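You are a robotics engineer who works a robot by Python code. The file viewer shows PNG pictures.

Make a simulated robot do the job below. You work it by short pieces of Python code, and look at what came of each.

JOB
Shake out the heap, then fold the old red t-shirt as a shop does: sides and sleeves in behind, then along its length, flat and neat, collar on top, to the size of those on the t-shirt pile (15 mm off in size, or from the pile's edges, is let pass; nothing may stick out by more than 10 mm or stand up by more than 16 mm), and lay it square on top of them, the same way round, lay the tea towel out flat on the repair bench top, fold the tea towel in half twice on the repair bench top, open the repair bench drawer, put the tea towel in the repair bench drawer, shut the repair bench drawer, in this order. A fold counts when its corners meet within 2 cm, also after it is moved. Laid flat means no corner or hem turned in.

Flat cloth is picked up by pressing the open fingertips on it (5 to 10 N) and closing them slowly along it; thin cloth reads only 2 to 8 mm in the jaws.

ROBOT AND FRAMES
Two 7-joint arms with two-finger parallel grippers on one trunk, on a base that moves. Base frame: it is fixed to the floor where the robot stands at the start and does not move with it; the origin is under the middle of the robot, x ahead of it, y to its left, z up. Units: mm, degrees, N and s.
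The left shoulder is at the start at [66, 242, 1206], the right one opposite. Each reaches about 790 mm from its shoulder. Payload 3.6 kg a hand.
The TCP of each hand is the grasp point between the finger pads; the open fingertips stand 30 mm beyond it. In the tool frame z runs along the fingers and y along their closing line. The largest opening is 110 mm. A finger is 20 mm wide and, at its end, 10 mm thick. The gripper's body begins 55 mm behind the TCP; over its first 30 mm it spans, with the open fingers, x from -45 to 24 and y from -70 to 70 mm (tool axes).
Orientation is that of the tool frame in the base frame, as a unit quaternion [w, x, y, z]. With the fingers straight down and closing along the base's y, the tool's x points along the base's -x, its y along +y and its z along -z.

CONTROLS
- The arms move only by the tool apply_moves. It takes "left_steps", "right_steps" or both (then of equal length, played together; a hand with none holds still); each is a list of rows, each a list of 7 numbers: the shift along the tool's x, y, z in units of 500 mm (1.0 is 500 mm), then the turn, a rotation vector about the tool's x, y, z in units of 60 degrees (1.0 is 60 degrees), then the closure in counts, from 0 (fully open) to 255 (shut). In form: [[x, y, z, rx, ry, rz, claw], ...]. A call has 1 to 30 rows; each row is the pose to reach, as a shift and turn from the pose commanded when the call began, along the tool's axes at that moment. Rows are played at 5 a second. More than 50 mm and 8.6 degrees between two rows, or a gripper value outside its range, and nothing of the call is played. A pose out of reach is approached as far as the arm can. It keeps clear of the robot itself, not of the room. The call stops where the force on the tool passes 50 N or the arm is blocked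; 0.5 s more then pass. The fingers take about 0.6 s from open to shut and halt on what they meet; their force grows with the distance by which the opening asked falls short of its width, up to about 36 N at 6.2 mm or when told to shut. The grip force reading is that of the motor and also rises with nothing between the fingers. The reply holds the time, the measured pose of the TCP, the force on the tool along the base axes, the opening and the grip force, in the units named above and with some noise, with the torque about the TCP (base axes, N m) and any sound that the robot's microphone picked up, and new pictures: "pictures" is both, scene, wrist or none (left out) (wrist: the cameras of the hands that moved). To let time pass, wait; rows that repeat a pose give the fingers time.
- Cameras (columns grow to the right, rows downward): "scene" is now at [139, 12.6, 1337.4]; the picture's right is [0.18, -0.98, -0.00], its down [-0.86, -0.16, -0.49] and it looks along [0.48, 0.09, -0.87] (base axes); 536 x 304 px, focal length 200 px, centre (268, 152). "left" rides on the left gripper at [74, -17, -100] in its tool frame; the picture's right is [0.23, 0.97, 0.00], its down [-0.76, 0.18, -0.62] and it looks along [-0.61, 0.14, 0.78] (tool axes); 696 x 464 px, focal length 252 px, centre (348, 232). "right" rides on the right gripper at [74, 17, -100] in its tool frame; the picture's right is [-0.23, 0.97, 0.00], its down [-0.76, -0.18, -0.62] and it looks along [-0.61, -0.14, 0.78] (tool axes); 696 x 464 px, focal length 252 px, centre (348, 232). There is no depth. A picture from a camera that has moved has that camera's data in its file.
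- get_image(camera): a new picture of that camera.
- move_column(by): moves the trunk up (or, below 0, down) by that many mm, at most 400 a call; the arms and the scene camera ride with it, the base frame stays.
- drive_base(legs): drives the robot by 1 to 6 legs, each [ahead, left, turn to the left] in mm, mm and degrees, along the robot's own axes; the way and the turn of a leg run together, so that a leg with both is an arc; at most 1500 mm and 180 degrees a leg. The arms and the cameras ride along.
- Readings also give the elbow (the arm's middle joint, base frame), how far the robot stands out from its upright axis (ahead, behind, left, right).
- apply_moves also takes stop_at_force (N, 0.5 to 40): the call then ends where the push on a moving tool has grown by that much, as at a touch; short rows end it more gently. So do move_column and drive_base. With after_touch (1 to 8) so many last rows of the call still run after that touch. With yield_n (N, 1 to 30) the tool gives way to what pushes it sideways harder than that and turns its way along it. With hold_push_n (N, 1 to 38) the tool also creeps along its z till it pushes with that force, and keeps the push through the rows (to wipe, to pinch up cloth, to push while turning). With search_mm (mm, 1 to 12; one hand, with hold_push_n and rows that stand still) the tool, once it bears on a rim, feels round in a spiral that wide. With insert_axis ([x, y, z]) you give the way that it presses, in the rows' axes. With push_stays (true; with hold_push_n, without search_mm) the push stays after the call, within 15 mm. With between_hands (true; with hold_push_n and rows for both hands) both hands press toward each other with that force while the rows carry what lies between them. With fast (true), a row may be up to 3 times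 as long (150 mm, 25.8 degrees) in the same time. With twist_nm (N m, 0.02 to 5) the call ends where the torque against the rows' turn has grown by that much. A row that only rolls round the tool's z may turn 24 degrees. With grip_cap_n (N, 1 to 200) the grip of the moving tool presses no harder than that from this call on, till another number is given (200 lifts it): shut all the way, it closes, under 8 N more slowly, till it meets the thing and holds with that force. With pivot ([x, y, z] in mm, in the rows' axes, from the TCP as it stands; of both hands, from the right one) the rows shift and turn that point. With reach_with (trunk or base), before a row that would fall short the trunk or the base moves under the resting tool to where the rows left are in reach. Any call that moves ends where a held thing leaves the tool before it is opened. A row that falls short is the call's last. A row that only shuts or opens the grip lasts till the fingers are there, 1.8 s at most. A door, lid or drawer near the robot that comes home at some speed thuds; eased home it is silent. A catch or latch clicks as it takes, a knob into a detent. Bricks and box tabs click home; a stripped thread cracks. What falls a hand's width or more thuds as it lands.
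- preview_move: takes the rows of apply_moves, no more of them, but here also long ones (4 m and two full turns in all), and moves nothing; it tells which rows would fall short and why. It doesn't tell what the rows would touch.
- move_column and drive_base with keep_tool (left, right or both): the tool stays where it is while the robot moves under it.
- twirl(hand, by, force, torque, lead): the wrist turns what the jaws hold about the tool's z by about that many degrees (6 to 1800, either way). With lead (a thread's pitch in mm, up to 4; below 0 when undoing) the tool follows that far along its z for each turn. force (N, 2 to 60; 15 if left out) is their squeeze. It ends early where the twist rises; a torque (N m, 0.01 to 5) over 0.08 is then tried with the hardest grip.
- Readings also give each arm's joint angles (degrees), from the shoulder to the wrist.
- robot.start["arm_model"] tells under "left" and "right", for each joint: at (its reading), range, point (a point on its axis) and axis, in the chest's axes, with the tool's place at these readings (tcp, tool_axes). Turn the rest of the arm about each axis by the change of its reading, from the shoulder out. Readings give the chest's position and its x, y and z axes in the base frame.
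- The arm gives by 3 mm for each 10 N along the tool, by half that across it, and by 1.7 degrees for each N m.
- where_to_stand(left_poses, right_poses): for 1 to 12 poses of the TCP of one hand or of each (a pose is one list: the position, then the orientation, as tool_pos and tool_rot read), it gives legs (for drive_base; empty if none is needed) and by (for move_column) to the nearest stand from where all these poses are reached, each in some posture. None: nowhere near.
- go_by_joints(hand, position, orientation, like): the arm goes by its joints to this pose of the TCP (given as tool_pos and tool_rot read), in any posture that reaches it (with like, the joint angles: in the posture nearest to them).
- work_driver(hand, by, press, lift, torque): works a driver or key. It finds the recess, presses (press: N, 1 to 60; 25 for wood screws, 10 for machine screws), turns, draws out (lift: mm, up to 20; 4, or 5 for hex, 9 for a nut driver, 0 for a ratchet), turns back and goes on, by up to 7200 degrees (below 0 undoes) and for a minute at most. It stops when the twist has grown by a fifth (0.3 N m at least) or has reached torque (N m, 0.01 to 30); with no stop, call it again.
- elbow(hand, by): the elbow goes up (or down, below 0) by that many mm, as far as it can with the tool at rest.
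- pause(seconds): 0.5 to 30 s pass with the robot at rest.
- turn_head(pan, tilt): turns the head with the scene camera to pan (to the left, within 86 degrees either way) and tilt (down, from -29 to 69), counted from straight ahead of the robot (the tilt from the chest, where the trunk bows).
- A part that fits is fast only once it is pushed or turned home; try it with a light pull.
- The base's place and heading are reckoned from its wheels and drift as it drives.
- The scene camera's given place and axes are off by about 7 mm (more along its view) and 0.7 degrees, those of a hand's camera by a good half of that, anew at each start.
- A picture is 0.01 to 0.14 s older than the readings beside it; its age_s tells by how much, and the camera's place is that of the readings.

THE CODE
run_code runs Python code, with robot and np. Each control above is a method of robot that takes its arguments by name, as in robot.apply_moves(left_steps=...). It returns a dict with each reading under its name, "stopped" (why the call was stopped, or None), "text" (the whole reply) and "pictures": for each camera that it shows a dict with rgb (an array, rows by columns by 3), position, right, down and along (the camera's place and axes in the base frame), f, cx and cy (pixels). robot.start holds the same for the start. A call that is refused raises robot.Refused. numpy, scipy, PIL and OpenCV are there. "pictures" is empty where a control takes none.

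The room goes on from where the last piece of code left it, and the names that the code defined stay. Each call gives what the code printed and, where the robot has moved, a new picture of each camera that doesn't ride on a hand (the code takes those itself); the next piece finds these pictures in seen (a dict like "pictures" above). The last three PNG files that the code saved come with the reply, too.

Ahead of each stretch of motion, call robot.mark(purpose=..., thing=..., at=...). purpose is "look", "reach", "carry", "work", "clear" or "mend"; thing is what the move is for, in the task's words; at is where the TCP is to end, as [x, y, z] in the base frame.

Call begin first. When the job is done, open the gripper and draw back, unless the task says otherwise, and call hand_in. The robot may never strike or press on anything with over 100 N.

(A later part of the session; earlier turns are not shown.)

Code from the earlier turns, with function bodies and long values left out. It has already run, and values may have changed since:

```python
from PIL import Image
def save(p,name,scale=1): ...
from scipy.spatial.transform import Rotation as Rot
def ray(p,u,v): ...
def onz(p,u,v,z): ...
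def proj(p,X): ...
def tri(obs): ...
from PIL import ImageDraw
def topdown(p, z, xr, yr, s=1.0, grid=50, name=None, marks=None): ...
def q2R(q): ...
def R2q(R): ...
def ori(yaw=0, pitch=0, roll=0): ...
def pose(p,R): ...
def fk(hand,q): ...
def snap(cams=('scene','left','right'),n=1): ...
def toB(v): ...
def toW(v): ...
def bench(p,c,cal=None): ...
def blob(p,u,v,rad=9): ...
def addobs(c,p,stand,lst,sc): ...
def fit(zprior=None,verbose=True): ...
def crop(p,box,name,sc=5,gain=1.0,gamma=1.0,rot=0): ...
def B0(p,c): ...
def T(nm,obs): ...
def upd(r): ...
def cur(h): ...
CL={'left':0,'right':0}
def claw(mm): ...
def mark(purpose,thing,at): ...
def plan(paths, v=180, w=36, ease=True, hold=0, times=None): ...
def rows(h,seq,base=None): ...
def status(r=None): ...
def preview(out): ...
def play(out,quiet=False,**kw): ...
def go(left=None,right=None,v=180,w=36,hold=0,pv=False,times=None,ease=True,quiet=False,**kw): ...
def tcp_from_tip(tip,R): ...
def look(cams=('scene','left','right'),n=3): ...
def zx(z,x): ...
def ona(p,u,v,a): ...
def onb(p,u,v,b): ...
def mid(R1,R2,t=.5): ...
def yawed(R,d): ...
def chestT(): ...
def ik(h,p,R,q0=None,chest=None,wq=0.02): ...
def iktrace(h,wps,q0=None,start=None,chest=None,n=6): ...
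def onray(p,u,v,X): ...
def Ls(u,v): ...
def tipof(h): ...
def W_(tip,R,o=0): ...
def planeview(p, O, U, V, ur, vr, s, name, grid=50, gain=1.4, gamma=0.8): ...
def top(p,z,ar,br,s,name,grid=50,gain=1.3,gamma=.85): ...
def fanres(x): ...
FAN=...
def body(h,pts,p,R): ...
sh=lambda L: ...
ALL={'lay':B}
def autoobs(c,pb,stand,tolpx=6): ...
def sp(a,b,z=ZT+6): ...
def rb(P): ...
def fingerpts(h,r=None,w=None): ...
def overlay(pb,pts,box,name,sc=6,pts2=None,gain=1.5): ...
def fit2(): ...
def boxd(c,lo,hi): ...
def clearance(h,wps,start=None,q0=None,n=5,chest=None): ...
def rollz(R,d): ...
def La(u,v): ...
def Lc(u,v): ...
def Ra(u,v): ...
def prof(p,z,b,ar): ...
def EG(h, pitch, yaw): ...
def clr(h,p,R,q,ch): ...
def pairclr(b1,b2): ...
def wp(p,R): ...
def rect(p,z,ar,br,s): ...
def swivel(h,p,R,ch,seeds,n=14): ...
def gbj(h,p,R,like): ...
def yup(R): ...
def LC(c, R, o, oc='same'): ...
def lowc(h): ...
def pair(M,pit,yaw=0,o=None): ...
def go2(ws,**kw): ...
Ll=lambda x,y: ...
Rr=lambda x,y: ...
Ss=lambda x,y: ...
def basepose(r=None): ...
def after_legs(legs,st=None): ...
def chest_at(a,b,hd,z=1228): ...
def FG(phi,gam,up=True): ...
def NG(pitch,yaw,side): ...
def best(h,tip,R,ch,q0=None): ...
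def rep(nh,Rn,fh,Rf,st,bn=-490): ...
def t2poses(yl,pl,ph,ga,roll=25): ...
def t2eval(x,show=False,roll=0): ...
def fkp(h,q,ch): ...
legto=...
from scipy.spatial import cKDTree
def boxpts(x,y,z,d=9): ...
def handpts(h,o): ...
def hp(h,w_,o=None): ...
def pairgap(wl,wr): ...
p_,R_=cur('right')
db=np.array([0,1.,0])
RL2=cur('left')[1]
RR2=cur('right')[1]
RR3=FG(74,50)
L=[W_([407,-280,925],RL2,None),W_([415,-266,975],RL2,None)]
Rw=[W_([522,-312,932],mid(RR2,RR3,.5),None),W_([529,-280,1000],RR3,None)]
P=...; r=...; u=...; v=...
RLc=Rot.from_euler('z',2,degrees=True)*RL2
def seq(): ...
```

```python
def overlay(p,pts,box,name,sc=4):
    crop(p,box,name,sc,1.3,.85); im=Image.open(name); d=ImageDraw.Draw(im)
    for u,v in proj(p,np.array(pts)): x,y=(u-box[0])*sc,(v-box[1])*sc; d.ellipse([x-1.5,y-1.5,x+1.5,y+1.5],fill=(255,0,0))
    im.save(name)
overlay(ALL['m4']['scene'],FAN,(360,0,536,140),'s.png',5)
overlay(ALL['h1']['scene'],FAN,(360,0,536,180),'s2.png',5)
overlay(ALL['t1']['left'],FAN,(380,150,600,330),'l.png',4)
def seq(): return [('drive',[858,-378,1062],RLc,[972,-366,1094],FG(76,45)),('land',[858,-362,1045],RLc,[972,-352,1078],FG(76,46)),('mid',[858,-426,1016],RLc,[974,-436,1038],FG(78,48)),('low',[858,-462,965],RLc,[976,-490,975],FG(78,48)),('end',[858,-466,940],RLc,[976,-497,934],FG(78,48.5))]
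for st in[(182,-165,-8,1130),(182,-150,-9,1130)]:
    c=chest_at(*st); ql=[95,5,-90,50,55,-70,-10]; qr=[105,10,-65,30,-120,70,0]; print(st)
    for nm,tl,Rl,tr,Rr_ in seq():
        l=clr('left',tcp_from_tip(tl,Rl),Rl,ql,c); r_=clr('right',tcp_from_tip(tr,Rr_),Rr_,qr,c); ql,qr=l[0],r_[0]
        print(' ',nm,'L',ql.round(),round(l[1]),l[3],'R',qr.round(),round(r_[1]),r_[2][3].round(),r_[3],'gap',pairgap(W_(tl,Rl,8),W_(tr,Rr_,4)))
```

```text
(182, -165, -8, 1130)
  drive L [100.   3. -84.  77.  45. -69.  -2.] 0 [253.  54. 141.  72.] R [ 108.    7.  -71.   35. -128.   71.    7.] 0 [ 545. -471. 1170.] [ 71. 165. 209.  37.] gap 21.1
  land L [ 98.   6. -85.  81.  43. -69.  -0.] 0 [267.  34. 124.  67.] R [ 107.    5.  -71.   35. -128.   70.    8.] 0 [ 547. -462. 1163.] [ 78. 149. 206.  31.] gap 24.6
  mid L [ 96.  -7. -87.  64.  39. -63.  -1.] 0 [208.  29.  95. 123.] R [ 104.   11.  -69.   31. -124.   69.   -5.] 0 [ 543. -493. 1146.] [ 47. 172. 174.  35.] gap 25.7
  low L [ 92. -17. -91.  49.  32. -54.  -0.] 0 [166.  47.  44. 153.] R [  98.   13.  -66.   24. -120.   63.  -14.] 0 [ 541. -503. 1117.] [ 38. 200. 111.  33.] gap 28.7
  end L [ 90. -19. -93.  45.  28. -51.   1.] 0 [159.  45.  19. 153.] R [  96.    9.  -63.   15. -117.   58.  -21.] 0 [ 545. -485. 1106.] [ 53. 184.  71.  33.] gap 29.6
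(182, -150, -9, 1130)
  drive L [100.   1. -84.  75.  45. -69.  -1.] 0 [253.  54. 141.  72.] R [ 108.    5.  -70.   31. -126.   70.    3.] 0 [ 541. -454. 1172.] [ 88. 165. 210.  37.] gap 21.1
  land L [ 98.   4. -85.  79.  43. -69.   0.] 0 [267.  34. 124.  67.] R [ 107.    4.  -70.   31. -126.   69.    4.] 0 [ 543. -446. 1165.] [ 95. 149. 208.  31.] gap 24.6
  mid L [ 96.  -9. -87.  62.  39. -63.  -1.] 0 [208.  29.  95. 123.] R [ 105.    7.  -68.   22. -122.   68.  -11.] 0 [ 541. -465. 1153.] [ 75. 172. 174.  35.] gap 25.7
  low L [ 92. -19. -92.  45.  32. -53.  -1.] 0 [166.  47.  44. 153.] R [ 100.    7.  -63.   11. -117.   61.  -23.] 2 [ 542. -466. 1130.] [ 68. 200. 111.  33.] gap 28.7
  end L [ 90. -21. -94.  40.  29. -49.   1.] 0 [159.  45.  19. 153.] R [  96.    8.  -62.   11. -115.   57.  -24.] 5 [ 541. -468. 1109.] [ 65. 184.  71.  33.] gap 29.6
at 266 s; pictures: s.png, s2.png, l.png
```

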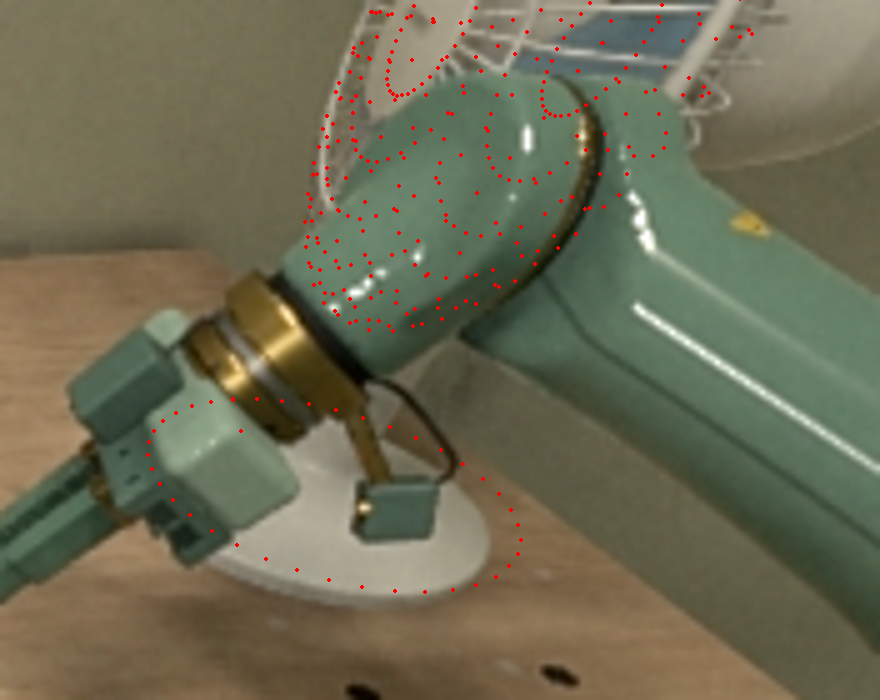

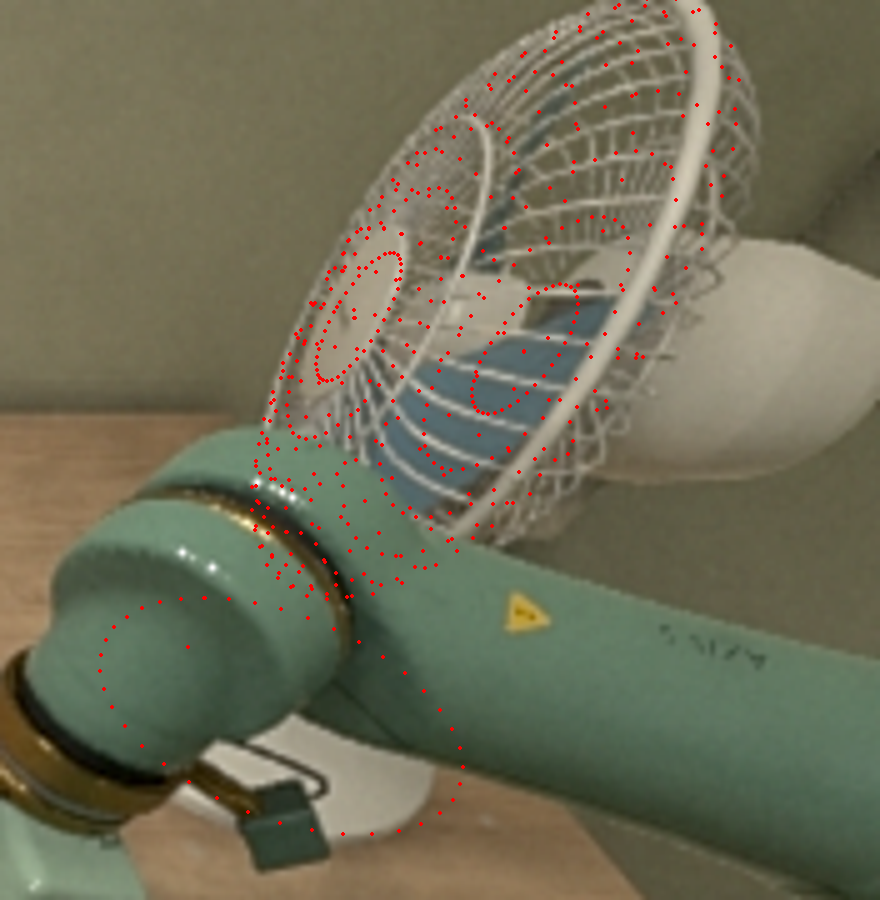

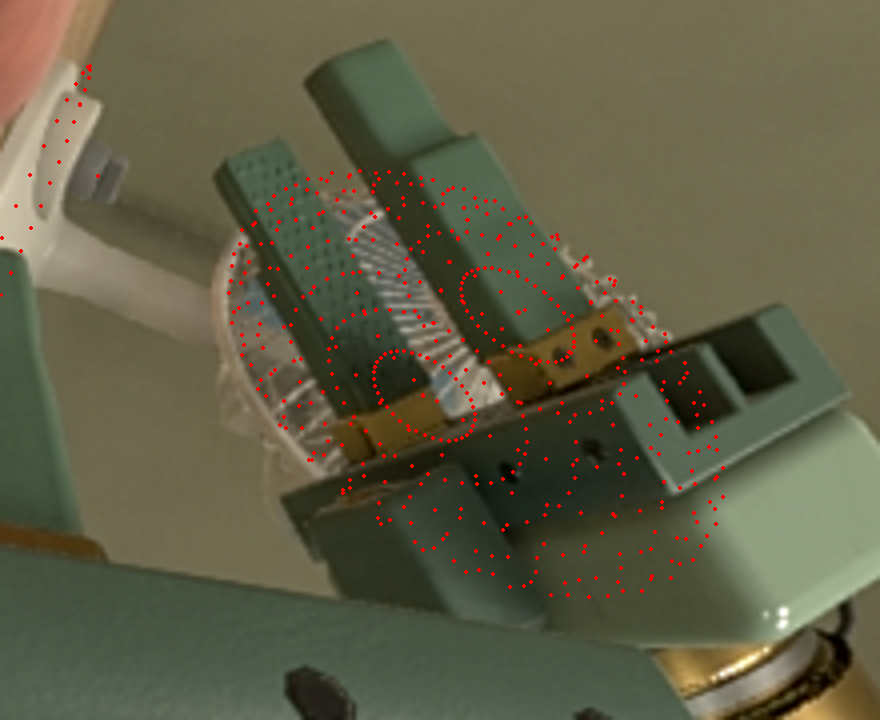

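```python
FS=(178,-160,-8)
def predrive(tip,R,st):
    a0,b0,h0=basepose(); Q=Rot.from_euler('z',h0-st[2],degrees=True)
    return Q.apply(np.array(tip,float)-[st[0],st[1],0])+[a0,b0,0],Q*R
tl,Rl=predrive([858,-380,1066],RLc,FS); tr,Rr_=predrive([972,-368,1099],FG(76,45),FS); print(tl.round(),tr.round())
L=[W_([445,-268,1032],RL2,None),W_([505,-298,1062],mid(RL2,Rl,.7),None),W_(tl,Rl,None)]
Rw=[W_([559,-264,1066],FG(75,48),None),W_([619,-286,1095],FG(76,46),None),W_(tr,Rr_,None)]
print([pairgap(a,b) for a,b in zip(L,Rw)]); clearance('right',Rw)
r=go(left=L,right=Rw,pv=True); print(r['text'])
if 'every row is in reach' in r['text']:
    mark('carry','old red t-shirt',Rw[-1][0])
    r=go(left=L,right=Rw,v=110)
    P=look(); ALL['t4']=P
    crop(P['scene'],(220,0,400,150),'s.png',5,1.4,.85)
    crop(P['left'],(50,0,650,400),'l.png',1.7,1.4,.85,rot=90)
    crop(P['right'],(0,0,696,380),'r.png',1.5,1.4,.85)
```

```text
[ 569. -306. 1066.] [ 683. -291. 1099.]
[30.6, 24.3, 21.7]
right [ 539. -270. 1088.] q [ 106.   28.  -79.   86. -135.   80.   37.] err 0.0 elb [ 215. -507. 1155.] fan/funnel/bench/other [226. 214. 144. 313.]
right [ 598. -291. 1116.] q [ 108.   21.  -77.   65. -131.   76.   24.] err 0.0 elb [ 230. -472. 1169.] fan/funnel/bench/other [210. 188. 204. 251.]
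right [ 662. -297. 1120.] q [ 110.    4.  -73.   28. -122.   69.    2.] err 0.0 elb [ 252. -382. 1180.] fan/funnel/bench/other [204. 141. 226. 190.]
rows 6
PREVIEW every row is in reach
every row is in reach
left [ 545.3 -293.2 1077.1] z [ 0.82 -0.44 -0.38] x [ 0.47  0.88 -0.  ] F [-0.1  0.7  0.1] w 7.6 g 16.2 elb [ 309.   67. 1125.] q [101.   1. -84.  74.  46. -67.  -3.]
right [ 661.4 -297.  1119.4] z [ 0.71  0.18 -0.68] x [ 0.71 -0.16  0.69] F [0.7 1.  0.5] w 4.1 g 35.4 elb [ 252. -386. 1179.] q [ 110.    5.  -73.   29. -123.   69.    3.]
stopped: None clock 268.9 chest [ -45. -108. 1131.] []
at 269 s; pictures: scene, s.png, l.png, r.png
```

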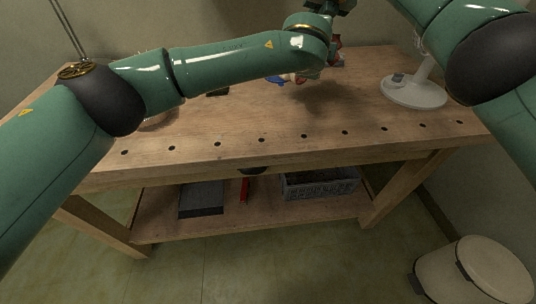

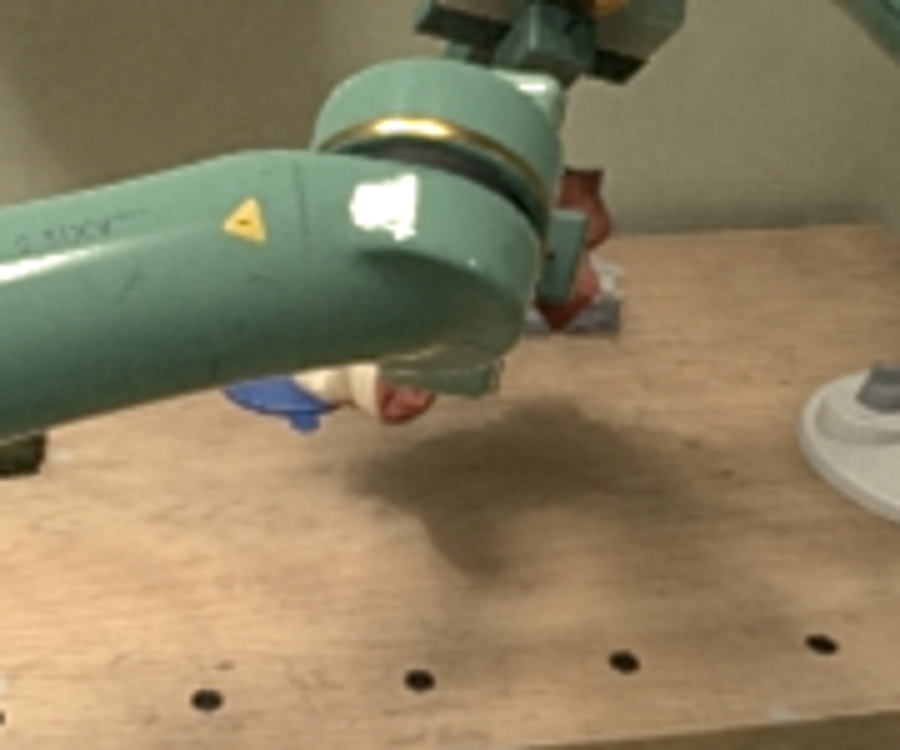

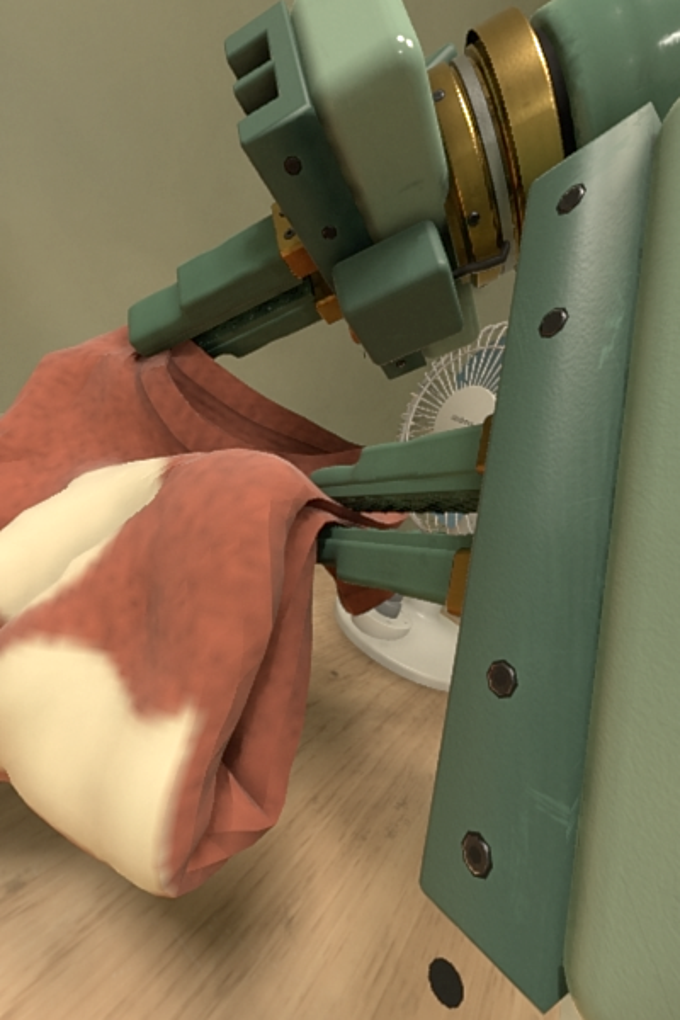

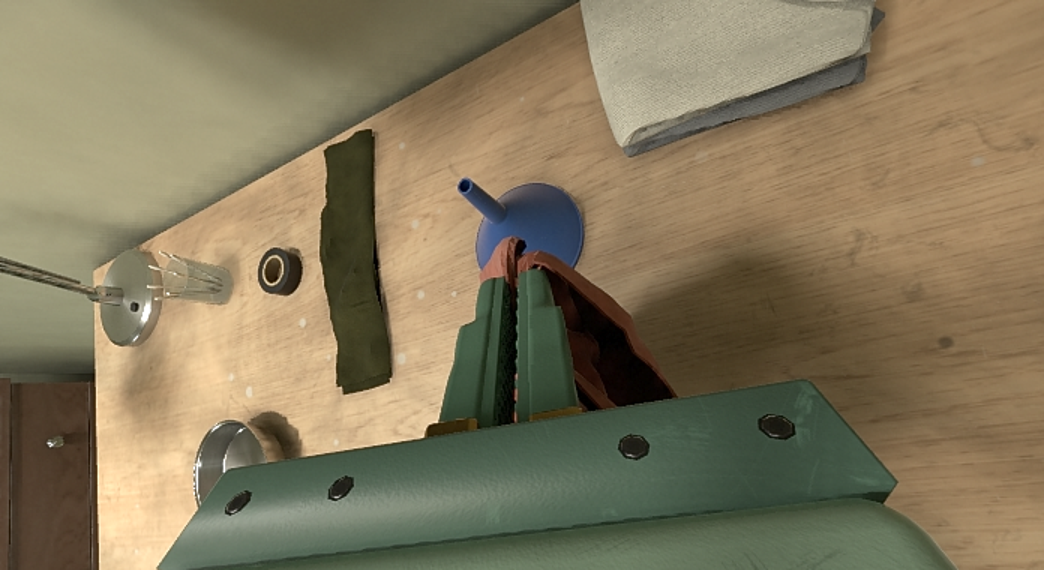

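```python
Ll=lambda x,y:(P['left'],(1020-y)/1.7+50,x/1.7)
Ss=lambda x,y:(P['scene'],x/5+220,y/5)
T('near fold bottom',[Ll(175,893),Ss(383,418)])
T('near fold right',[Ll(275,825),Ss(432,400)])
T('hem near corner',[Ll(360,615),Ss(555,330)])
for a_ in(650,690): print('far end at',a_,ona(P['scene'],*Ss(298,382)[1:],a_).round(),ona(P['left'],*Ll(0,780)[1:],a_).round())
print(onz(P['right'],465/1.5,186/1.5,1012).round(),onz(P['right'],583/1.5,225/1.5,886).round())
top(P['right'],922,(780,1040),(-600,-260),3,'r.png',grid=20); print(P['right']['position'])
```

```text
near fold bottom [ 528.2 -240.5 1006. ] [0.2, 0.2]
near fold right [ 523.3 -261.1 1014.8] [3.0, 3.0]
hem near corner [ 556.3 -333.2 1031.5] [1.6, 1.6]
far end at 650 [ 650. -217.  961.] [ 650. -278.  904.]
far end at 690 [ 690. -224.  939.] [ 690. -302.  854.]
[ 793. -230. 1012.] [ 794. -284.  886.]
[ 643.3732344  -344.91840811 1233.48841179]
at 269 s; pictures: r.png
```

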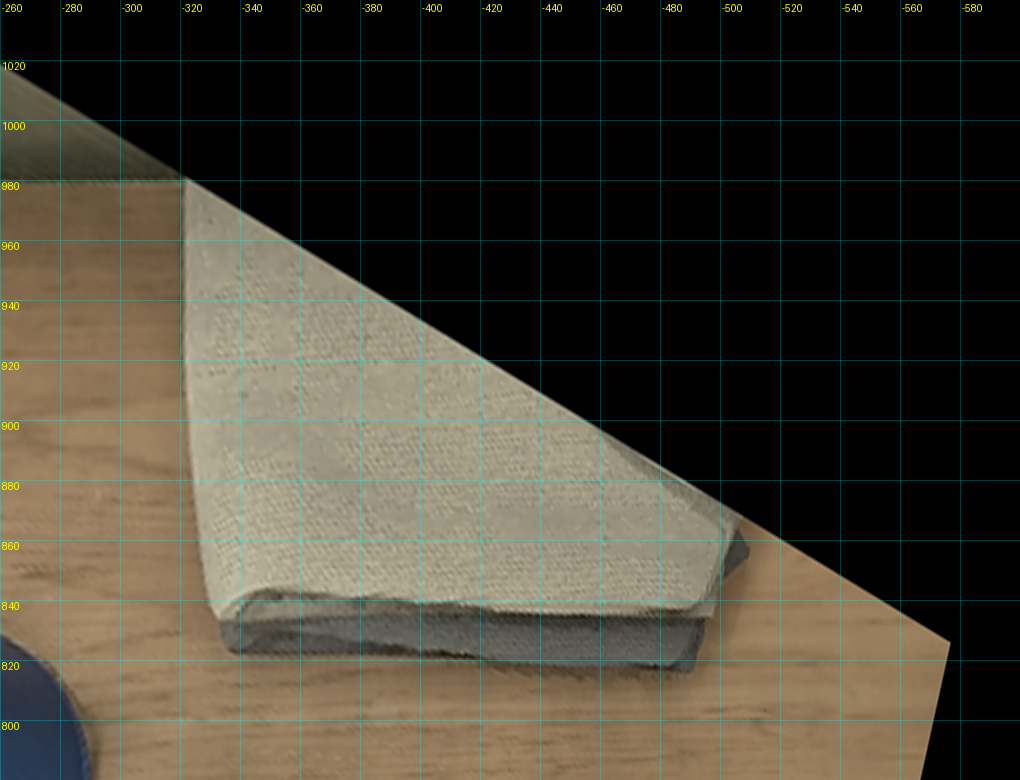

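```python
for a_ in(560,590,620,650,680):
    X=ona(P['scene'],*Ss(298,382)[1:],a_); print(X.round(),(proj(P['right'],X)*1.5).round(),proj(P['left'],X).round())
crop(P['left'],(0,0,696,464),'l.png',1.6,1.4,.85,rot=90)
crop(P['scene'],(250,55,330,100),'s.png',12,1.4,.85)
```

```text
[ 560. -201. 1011.] [474. 531.] [ 117. -135.]
[ 590. -206.  994.] [487. 477.] [ 169. -136.]
[ 620. -212.  978.] [498. 430.] [ 200. -136.]
[ 650. -217.  961.] [508. 388.] [ 221. -137.]
[ 680. -222.  944.] [517. 351.] [ 235. -137.]
at 269 s; pictures: l.png, s.png
```

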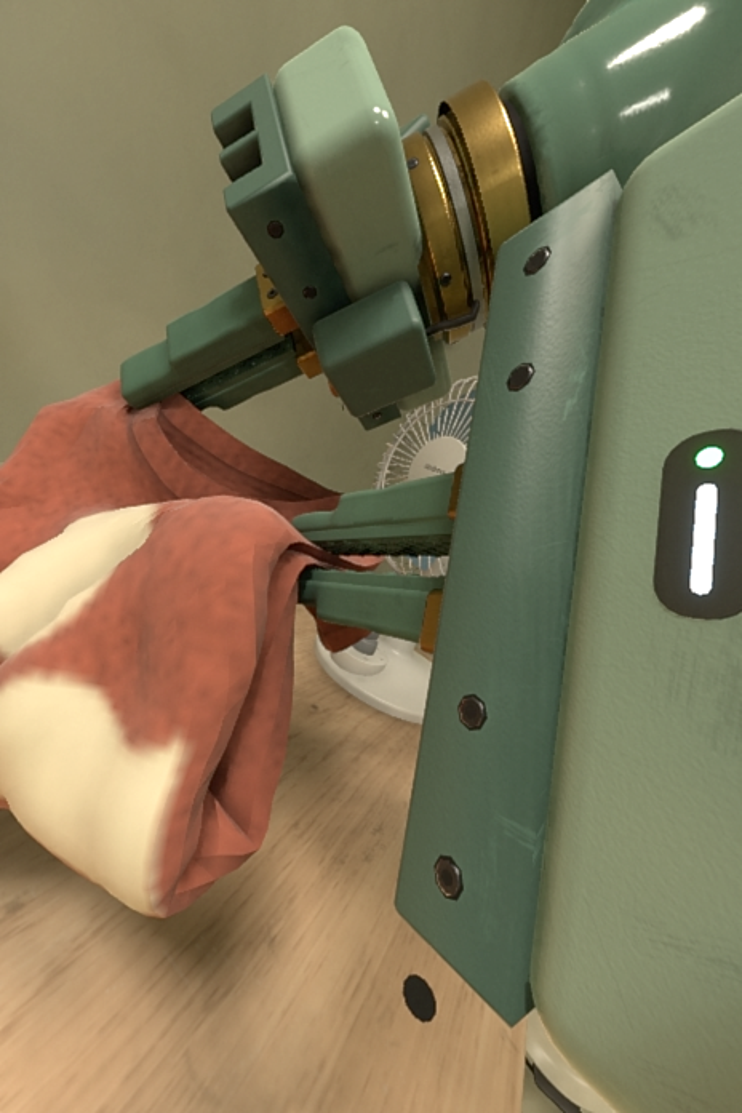

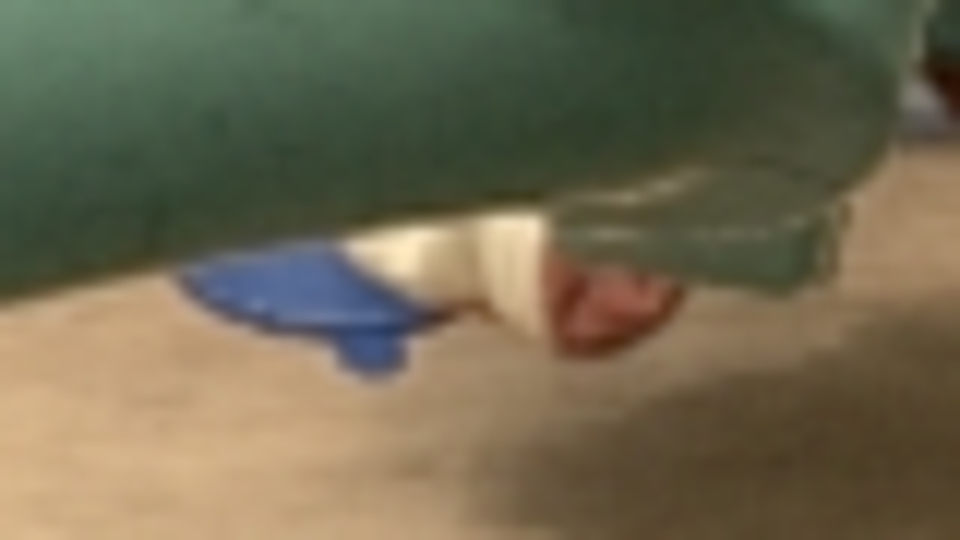

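```python
l1=legto(-60,-160,-8)[0]; d=Rot.from_euler('z',8,degrees=True).apply([176+60,-3,0]); l2=[float(d[0]),float(d[1]),0.]
print(l1,l2,after_legs([l1,l2]))
mark('carry','old red t-shirt',[950,-375,1119])
r=upd(robot.drive_base(legs=[l1,l2])); status(); print(np.round(basepose(),1),tipof('left').round(),tipof('right').round())
P=look(); ALL['t5']=P
crop(P['left'],(0,0,696,464),'l.png',1.5,1.4,.85,rot=90)
crop(P['right'],(0,0,696,380),'r.png',1.5,1.4,.85)
crop(P['scene'],(0,0,536,304),'s.png',2,1.3,.85)
```

```text
[62.907162681114336, -52.473579978851156, -1.2000000000000002] [234.12078352589077, 29.874047620350733, 0.0] [ 176. -163.   -8.]
left [ 826.  -370.3 1076.8] z [ 0.81 -0.45 -0.38] x [ 0.49  0.87 -0.  ] F [-0.   0.6 -0.1] w 7.6 g 16.3 elb [ 598.   -5. 1124.] q [101.   1. -84.  74.  46. -68.  -3.]
right [ 942.5 -377.3 1119.1] z [ 0.71  0.16 -0.69] x [ 0.7  -0.17  0.69] F [0.6 0.7 0.3] w 4.1 g 36.0 elb [ 531. -458. 1179.] q [ 110.    5.  -73.   29. -123.   69.    4.]
stopped: None clock 275.5 chest [ 240. -173. 1131.] []
[ 167.6 -160.9   -8.1] [ 850. -384. 1066.] [ 964. -372. 1099.]
at 276 s; pictures: scene, l.png, r.png, s.png
```

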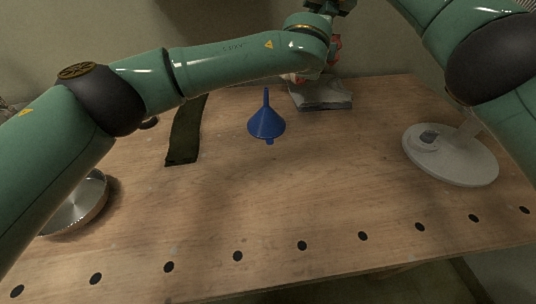

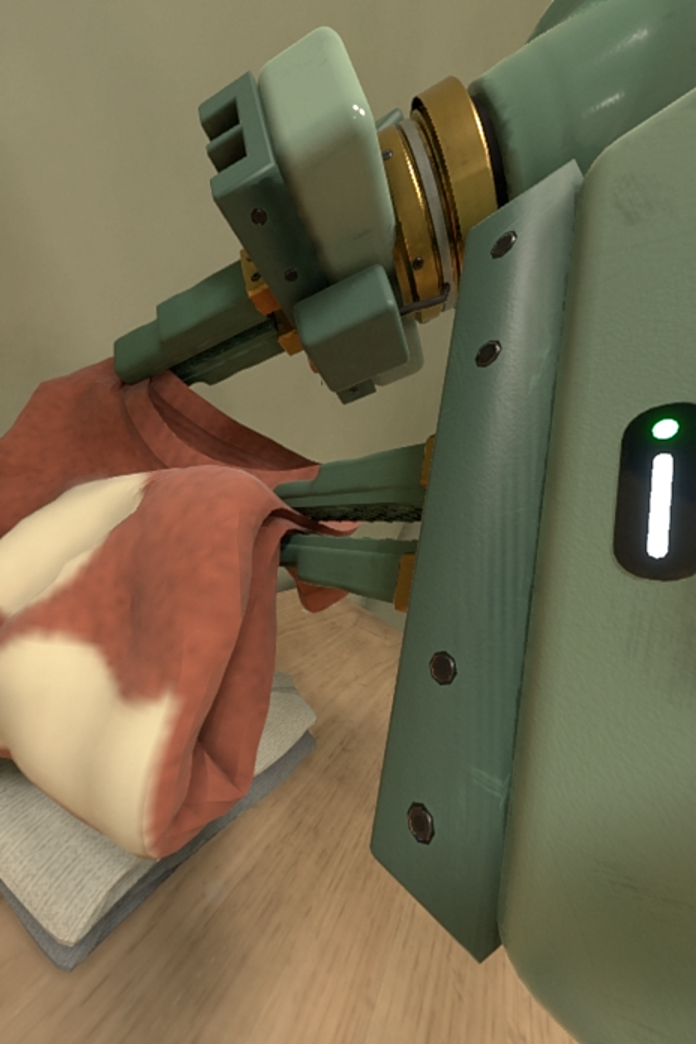

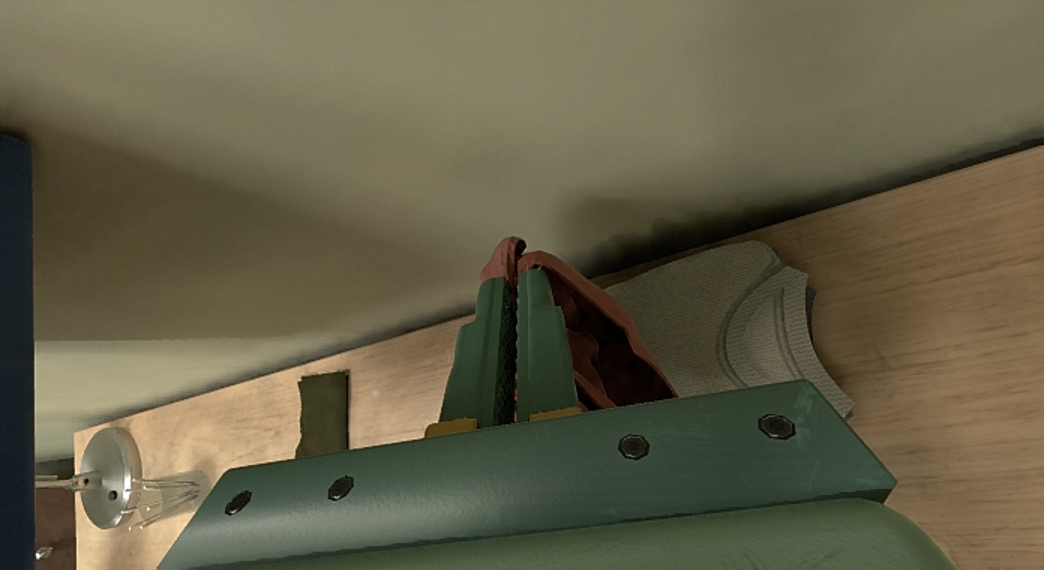

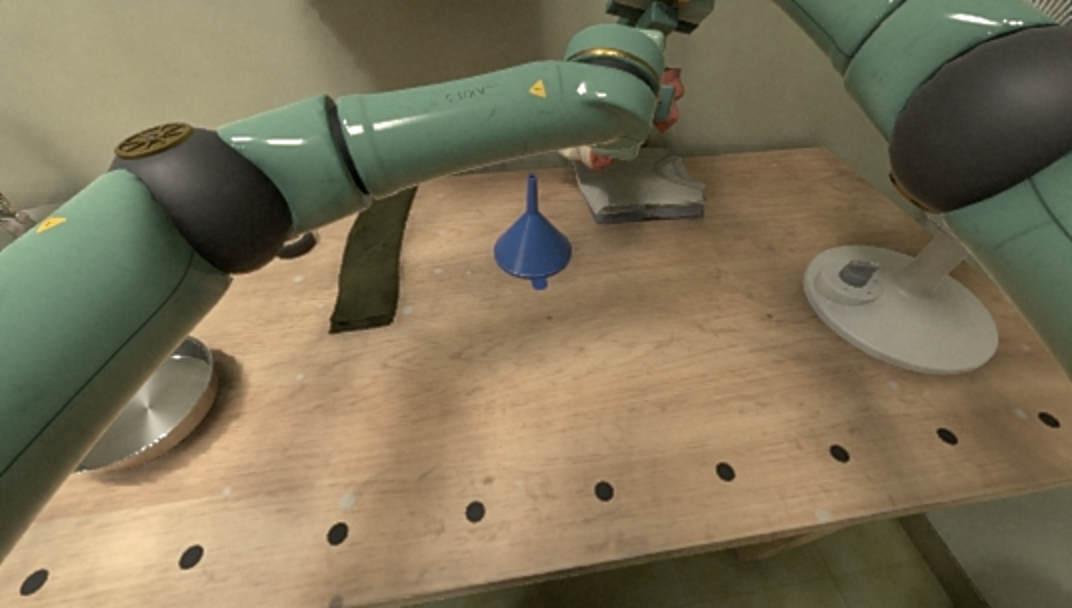

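```python
top(P['right'],918,(800,1060),(-600,-280),3,'r.png',grid=20,gain=1.7); print(P['right']['position'])
top(P['left'],915,(780,1040),(-600,-280),3,'l.png',grid=20); print(P['left']['position'])
top(P['scene'],915,(740,1040),(-600,-200),2.5,'s.png',grid=20); print(P['scene']['position'])
Ll=lambda x,y:(P['left'],(1044-y)/1.5,x/1.5)
Ss=lambda x,y:(P['scene'],x/2,y/2)
T('pile near-left bottom',[Ll(70,968),Ss(598,224)])
T('pile near-right bottom',[Ll(317,738),Ss(703,217)])
T('shirt near fold',[Ll(155,858),Ss(597,168)])
```

```text
[ 923.66327404 -425.20722418 1233.28832252]
[ 777.44294464 -260.91131632 1098.84374819]
[ 358.34283521 -183.3135881  1279.35603052]
pile near-left bottom [ 842.4 -347.2  888.6] [1.4, 1.4]
pile near-right bottom [ 834.6 -514.5  893.6] [3.1, 3.1]
shirt near fold [ 812.  -322.2 1002.6] [1.6, 1.6]
at 276 s; pictures: r.png, l.png, s.png
```

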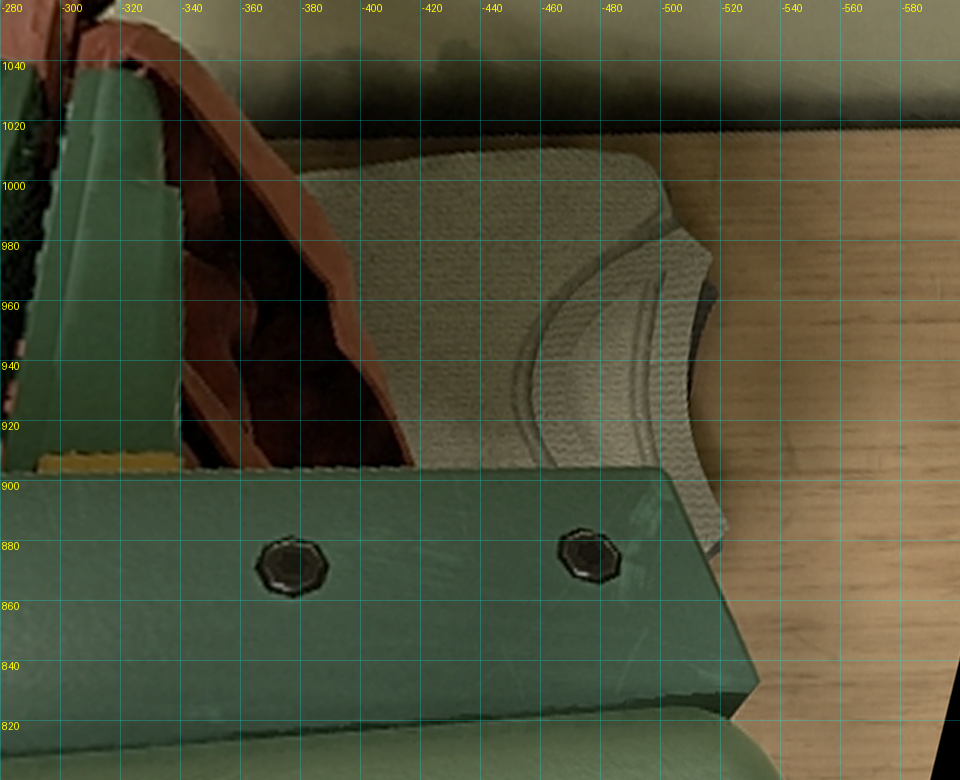

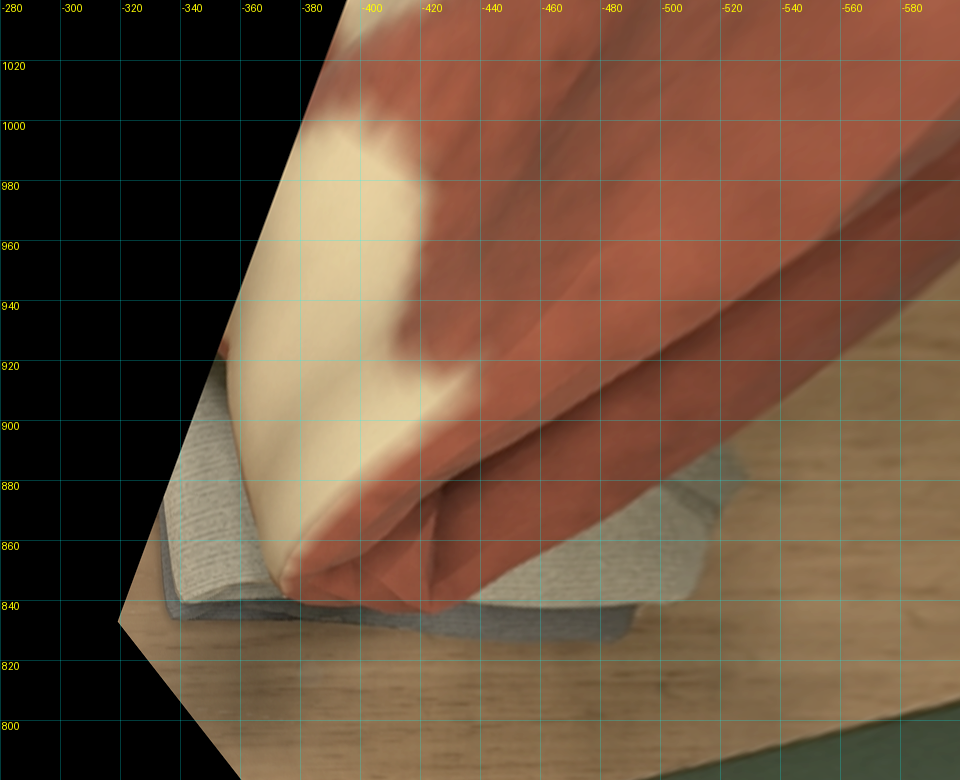

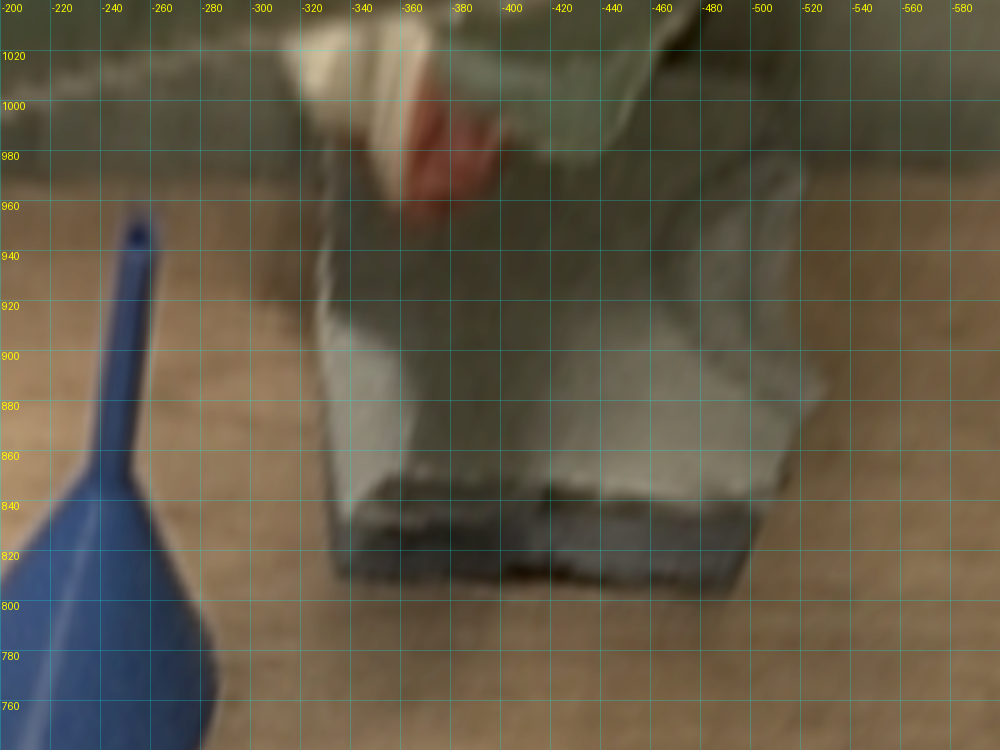

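```python
th=np.linspace(0,2*np.pi,24,endpoint=False)
FUN2=np.array([[788+r_*np.cos(t),-240+r_*np.sin(t),z] for z in np.arange(884,1014,4) for r_ in[np.interp(z,[884,890,955,1013],[55,55,9,6])] for t in th])
def fungap(w_): return round(float(cKDTree(FUN2).query(hp('left',w_))[0].min()),1)
RLe=Rot.from_euler('z',2,degrees=True)*RL2
def Lr(roll,dp=0): return Rot.from_euler('x',roll,degrees=True)*Rot.from_rotvec(RLe.apply([1,0,0])*np.radians(dp))*RLe
print(Lr(12,4).apply([0,0,1]).round(2),Lr(12,4).apply([1,0,0]).round(2))
L=[W_([864,-389,1042],Lr(8,2),None),W_([866,-402,1011],Lr(14,4),None),W_([866,-423,986],Lr(14,4),None),W_([865,-446,961],Lr(8,2),None),W_([864,-463,941],Lr(0),None)]
Rw=[W_([977,-403,1073],FG(75,44),None),W_([979,-437,1033],FG(74,44),None),W_([979,-464,996],FG(74,44),None),W_([979,-483,964],FG(74,44),None),W_([978,-493,943],FG(74,44),None)]
print('pair',[pairgap(a,b) for a,b in zip(L,Rw)],'funnel',[fungap(a) for a in L])
clearance('left',L); clearance('right',Rw)
r=go(left=L,right=Rw,pv=True); print(r['text'])
```

```text
[ 0.78 -0.34 -0.52] [0.49 0.85 0.18]
pair [13.3, 7.4, 10.8, 18.7, 23.3] funnel [62.5, 55.8, 44.7, 33.6, 39.5]
left [ 840. -377. 1056.] q [102.  -4. -86.  64.  53. -67. -13.] err 0.0 elb [ 592.  -31. 1129.] fan/funnel/bench/other [232.  58. 129.  78.]
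left [ 842. -392. 1027.] q [101. -11. -88.  53.  56. -68. -20.] err 0.0 elb [ 579.  -65. 1124.] fan/funnel/bench/other [210.  55. 105.  80.]
left [ 842. -413. 1002.] q [ 99. -17. -90.  44.  54. -63. -22.] err 0.0 elb [ 564.  -93. 1111.] fan/funnel/bench/other [191.  45.  80.  91.]
left [ 841. -434.  975.] q [ 95. -20. -93.  40.  44. -53. -15.] err 0.0 elb [ 554. -107. 1091.] fan/funnel/bench/other [183.  37.  48. 118.]
left [ 840. -449.  952.] q [ 90. -21. -95.  36.  30. -44.  -3.] err 0.0 elb [ 544. -115. 1071.] fan/funnel/bench/other [164.  39.  20. 146.]
right [ 955. -408. 1093.] q [ 108.    2.  -69.   17. -118.   64.   -7.] err 0.0 elb [ 534. -444. 1171.] fan/funnel/bench/other [ 87. 167. 199.  33.]
right [ 957. -443. 1053.] q [ 103.    6.  -67.   18. -116.   60.  -10.] err 0.0 elb [ 533. -464. 1148.] fan/funnel/bench/other [ 77. 169. 158.  31.]
right [ 957. -470. 1016.] q [ 101.    5.  -64.   11. -113.   57.  -18.] err 0.3 elb [ 534. -463. 1135.] fan/funnel/bench/other [ 72. 174. 121.  31.]
right [ 957. -489.  984.] q [  98.    7.  -63.   11. -111.   54.  -21.] err 2.8 elb [ 533. -472. 1118.] fan/funnel/bench/other [ 62. 184.  89.  31.]
right [ 956. -499.  963.] q [  95.    8.  -62.   11. -109.   52.  -22.] err 4.3 elb [ 531. -477. 1107.] fan/funnel/bench/other [ 56. 185.  68.  31.]
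rows 7
PREVIEW right hand would fall short: row 6, 7 (row 6: the arm is stretched; short by 25.0 mm and 0.0 degrees; the last pose is in reach with the trunk moved by -150.0 mm; with reach_with the robot looks for a place from which the rows are in reach)
right hand would fall short: row 6, 7 (row 6: the arm is stretched; short by 25.0 mm and 0.0 degrees; the last pose is in reach with the trunk moved by -150.0 mm; with reach_with the robot looks for a place from which the rows are in reach)
at 276 s; pictures: scene
```

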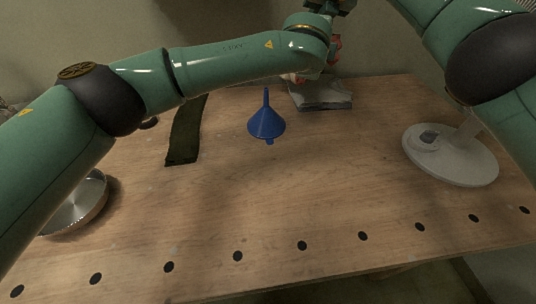

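```python
mark('carry','old red t-shirt',cur('right')[0])
r=upd(robot.move_column(by=-40,keep_tool='both')); status()
L=[W_([864,-389,1042],Lr(3),None),W_([866,-402,1010],Lr(6),None),W_([866,-423,984],Lr(6),None),W_([865,-446,960],Lr(3),None),W_([864,-463,941],Lr(0),None)]
for ga in(44,42,40):
    Rw=[W_([976,-403,1074],FG(74,ga),None),W_([978,-437,1035],FG(73,ga),None),W_([978,-464,998],FG(73,ga),None),W_([978,-483,965],FG(73,ga),None),W_([977,-493,943],FG(73,ga),None)]
    r=go(left=L,right=Rw,pv=True); print(ga,r['text'][:200])
    if 'every row is in reach' in r['text']: break
print('pair',[pairgap(a,b) for a,b in zip(L,Rw)],'funnel',[fungap(a) for a in L])
clearance('left',L); clearance('right',Rw)
```

```text
left [ 826.1 -370.  1077.2] z [ 0.81 -0.45 -0.38] x [ 0.49  0.87 -0.  ] F [ 0.   0.9 -0.4] w 7.6 g 16.3 elb [ 615.   -4. 1102.] q [106.   1. -81.  77.  52. -74.  -4.]
right [ 942.8 -377.8 1119.4] z [ 0.71  0.16 -0.68] x [ 0.7  -0.17  0.69] F [1.1 0.6 0.5] w 4.1 g 36.1 elb [ 540. -473. 1158.] q [ 116.    7.  -74.   35. -123.   74.    5.]
stopped: None clock 277.8 chest [ 256. -176. 1091.] []
rows 6
PREVIEW every row is in reach
44 every row is in reach
pair [21.5, 23.8, 22.5, 23.6, 23.4] funnel [46.2, 27.2, 14.1, 28.5, 39.5]
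left [ 840. -376. 1054.] q [105.  -1. -83.  72.  50. -70.  -7.] err 0.0 elb [ 612.  -15. 1094.] fan/funnel/bench/other [241.  47. 123.  82.]
left [ 842. -390. 1023.] q [103.  -4. -85.  67.  48. -69.  -8.] err 0.0 elb [ 607.  -34. 1083.] fan/funnel/bench/other [224.  25.  92.  92.]
left [ 842. -411.  997.] q [101.  -9. -87.  61.  45. -65.  -8.] err 0.0 elb [ 599.  -57. 1071.] fan/funnel/bench/other [207.  17.  66. 114.]
left [ 841. -433.  972.] q [ 98. -13. -89.  55.  39. -60.  -5.] err 0.0 elb [ 588.  -79. 1056.] fan/funnel/bench/other [184.  19.  41. 140.]
left [ 840. -449.  952.] q [ 96. -17. -90.  49.  34. -54.  -2.] err 0.0 elb [ 577.  -96. 1044.] fan/funnel/bench/other [164.  35.  20. 146.]
right [ 954. -409. 1094.] q [ 113.    9.  -72.   31. -121.   70.    1.] err 0.0 elb [ 542. -482. 1141.] fan/funnel/bench/other [ 57. 167. 174.  34.]
right [ 956. -443. 1055.] q [ 108.   14.  -70.   34. -119.   66.   -0.] err 0.0 elb [ 539. -508. 1116.] fan/funnel/bench/other [ 32. 170. 159.  32.]
right [ 956. -470. 1018.] q [ 104.   17.  -69.   35. -118.   63.   -3.] err 0.0 elb [ 535. -524. 1095.] fan/funnel/bench/other [ 18. 175. 122.  32.]
right [ 956. -489.  985.] q [ 100.   18.  -68.   35. -117.   60.   -5.] err 0.0 elb [ 532. -531. 1077.] fan/funnel/bench/other [ 15. 185.  89.  32.]
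right [ 955. -499.  963.] q [  98.   19.  -67.   34. -116.   58.   -7.] err 0.0 elb [ 530. -535. 1065.] fan/funnel/bench/other [ 14. 186.  67.  32.]
at 278 s; pictures: scene
```

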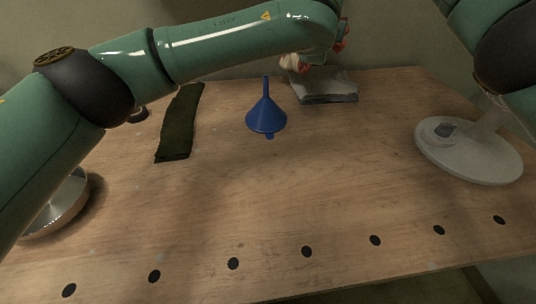

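```python
L=[W_([864,-389,1042],Lr(4),None),W_([866,-402,1010],Lr(8),None),W_([866,-424,985],Lr(9),None),W_([865,-446,960],Lr(4),None),W_([864,-463,941],Lr(0),None)]
for ga in(49,48,47,46,45):
    Rw=[W_([976,-403,1074],FG(77,45),None),W_([978,-437,1035],FG(78,ga-1),None),W_([978,-464,998],FG(78,ga),None),W_([978,-483,965],FG(78,ga),None),W_([977,-493,943],FG(78,ga),None)]
    r=go(left=L,right=Rw,pv=True); print(ga,r['text'][:120])
    if 'every row is in reach' in r['text']: break
print('pair',[pairgap(a,b) for a,b in zip(L,Rw)],'funnel',[fungap(a) for a in L])
clearance('right',Rw)
```

```text
rows 6
PREVIEW every row is in reach
49 every row is in reach
pair [19.8, 26.0, 23.5, 25.9, 25.7] funnel [48.6, 31.9, 22.7, 29.2, 39.5]
right [ 955. -408. 1095.] q [ 114.    7.  -73.   27. -121.   71.   -2.] err 0.0 elb [ 543. -469. 1148.] fan/funnel/bench/other [ 68. 167. 177.  33.]
right [ 958. -442. 1057.] q [ 113.    3.  -71.   14. -118.   71.  -15.] err 0.0 elb [ 547. -452. 1141.] fan/funnel/bench/other [ 70. 169. 171.  31.]
right [ 958. -469. 1020.] q [ 109.    5.  -70.   11. -116.   68.  -19.] err 0.4 elb [ 548. -460. 1125.] fan/funnel/bench/other [ 79. 175. 135.  31.]
right [ 958. -488.  987.] q [ 106.    6.  -68.   11. -115.   65.  -21.] err 0.2 elb [ 549. -470. 1108.] fan/funnel/bench/other [ 68. 185. 102.  31.]
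right [ 957. -498.  965.] q [ 104.    8.  -68.   13. -114.   63.  -21.] err 0.0 elb [ 547. -480. 1094.] fan/funnel/bench/other [ 59. 187.  80.  31.]
at 278 s; pictures: scene
```

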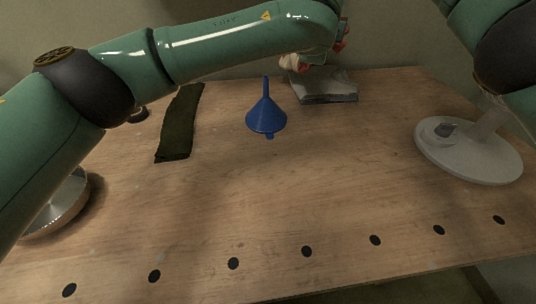

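```python
ga=47.7
Rw=[W_([976,-403,1074],FG(77,45),None),W_([978,-437,1035],FG(78,ga-.7),None),W_([978,-464,998],FG(78,ga),None),W_([978,-483,965],FG(78,ga),None),W_([977,-493,943],FG(78,ga),None)]
clearance('right',Rw)
mark('carry','old red t-shirt',Rw[-1][0])
r=go(left=L[:3],right=Rw[:3],v=75)
P=look(); ALL['t6']=P
crop(P['scene'],(250,30,400,130),'s.png',7,1.5,.85)
crop(P['left'],(100,0,696,400),'l.png',1.6,1.4,.85,rot=90)
top(P['right'],930,(860,1060),(-560,-280),3.5,'r.png',grid=20,gain=1.7); print(P['right']['position'])
```

```text
right [ 955. -408. 1095.] q [ 114.    7.  -73.   27. -121.   71.   -2.] err 0.0 elb [ 543. -469. 1148.] fan/funnel/bench/other [ 68. 167. 177.  33.]
right [ 958. -442. 1056.] q [ 111.    8.  -72.   23. -119.   70.   -9.] err 0.0 elb [ 545. -476. 1132.] fan/funnel/bench/other [ 64. 168. 169.  31.]
right [ 958. -469. 1020.] q [ 107.   10.  -71.   24. -118.   67.  -11.] err 0.0 elb [ 544. -490. 1113.] fan/funnel/bench/other [ 50. 173. 134.  31.]
right [ 958. -488.  987.] q [ 104.   12.  -70.   24. -117.   64.  -13.] err 0.0 elb [ 542. -501. 1095.] fan/funnel/bench/other [ 41. 184. 101.  31.]
right [ 957. -498.  965.] q [ 102.   13.  -69.   24. -116.   62.  -14.] err 0.0 elb [ 541. -506. 1083.] fan/funnel/bench/other [ 37. 185.  79.  31.]
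left [ 841.2 -412.8  998. ] z [ 0.81 -0.39 -0.44] x [0.49 0.86 0.13] F [-0.2  0.4  0. ] w 7.6 g 16.4 elb [ 596.  -63. 1074.] q [102. -10. -86.  60.  47. -67. -11.]
right [ 957.3 -468.2 1018.9] z [ 0.67  0.15 -0.72] x [ 0.74 -0.14  0.66] F [0.9 1.2 0.4] w 4.1 g 36.0 elb [ 543. -495. 1112.] q [ 107.   11.  -72.   26. -118.   67.   -9.]
stopped: None clock 280.6 chest [ 256. -176. 1091.] []
[ 944.60472001 -512.35926413 1135.29946282]
at 281 s; pictures: scene, s.png, l.png, r.png
```

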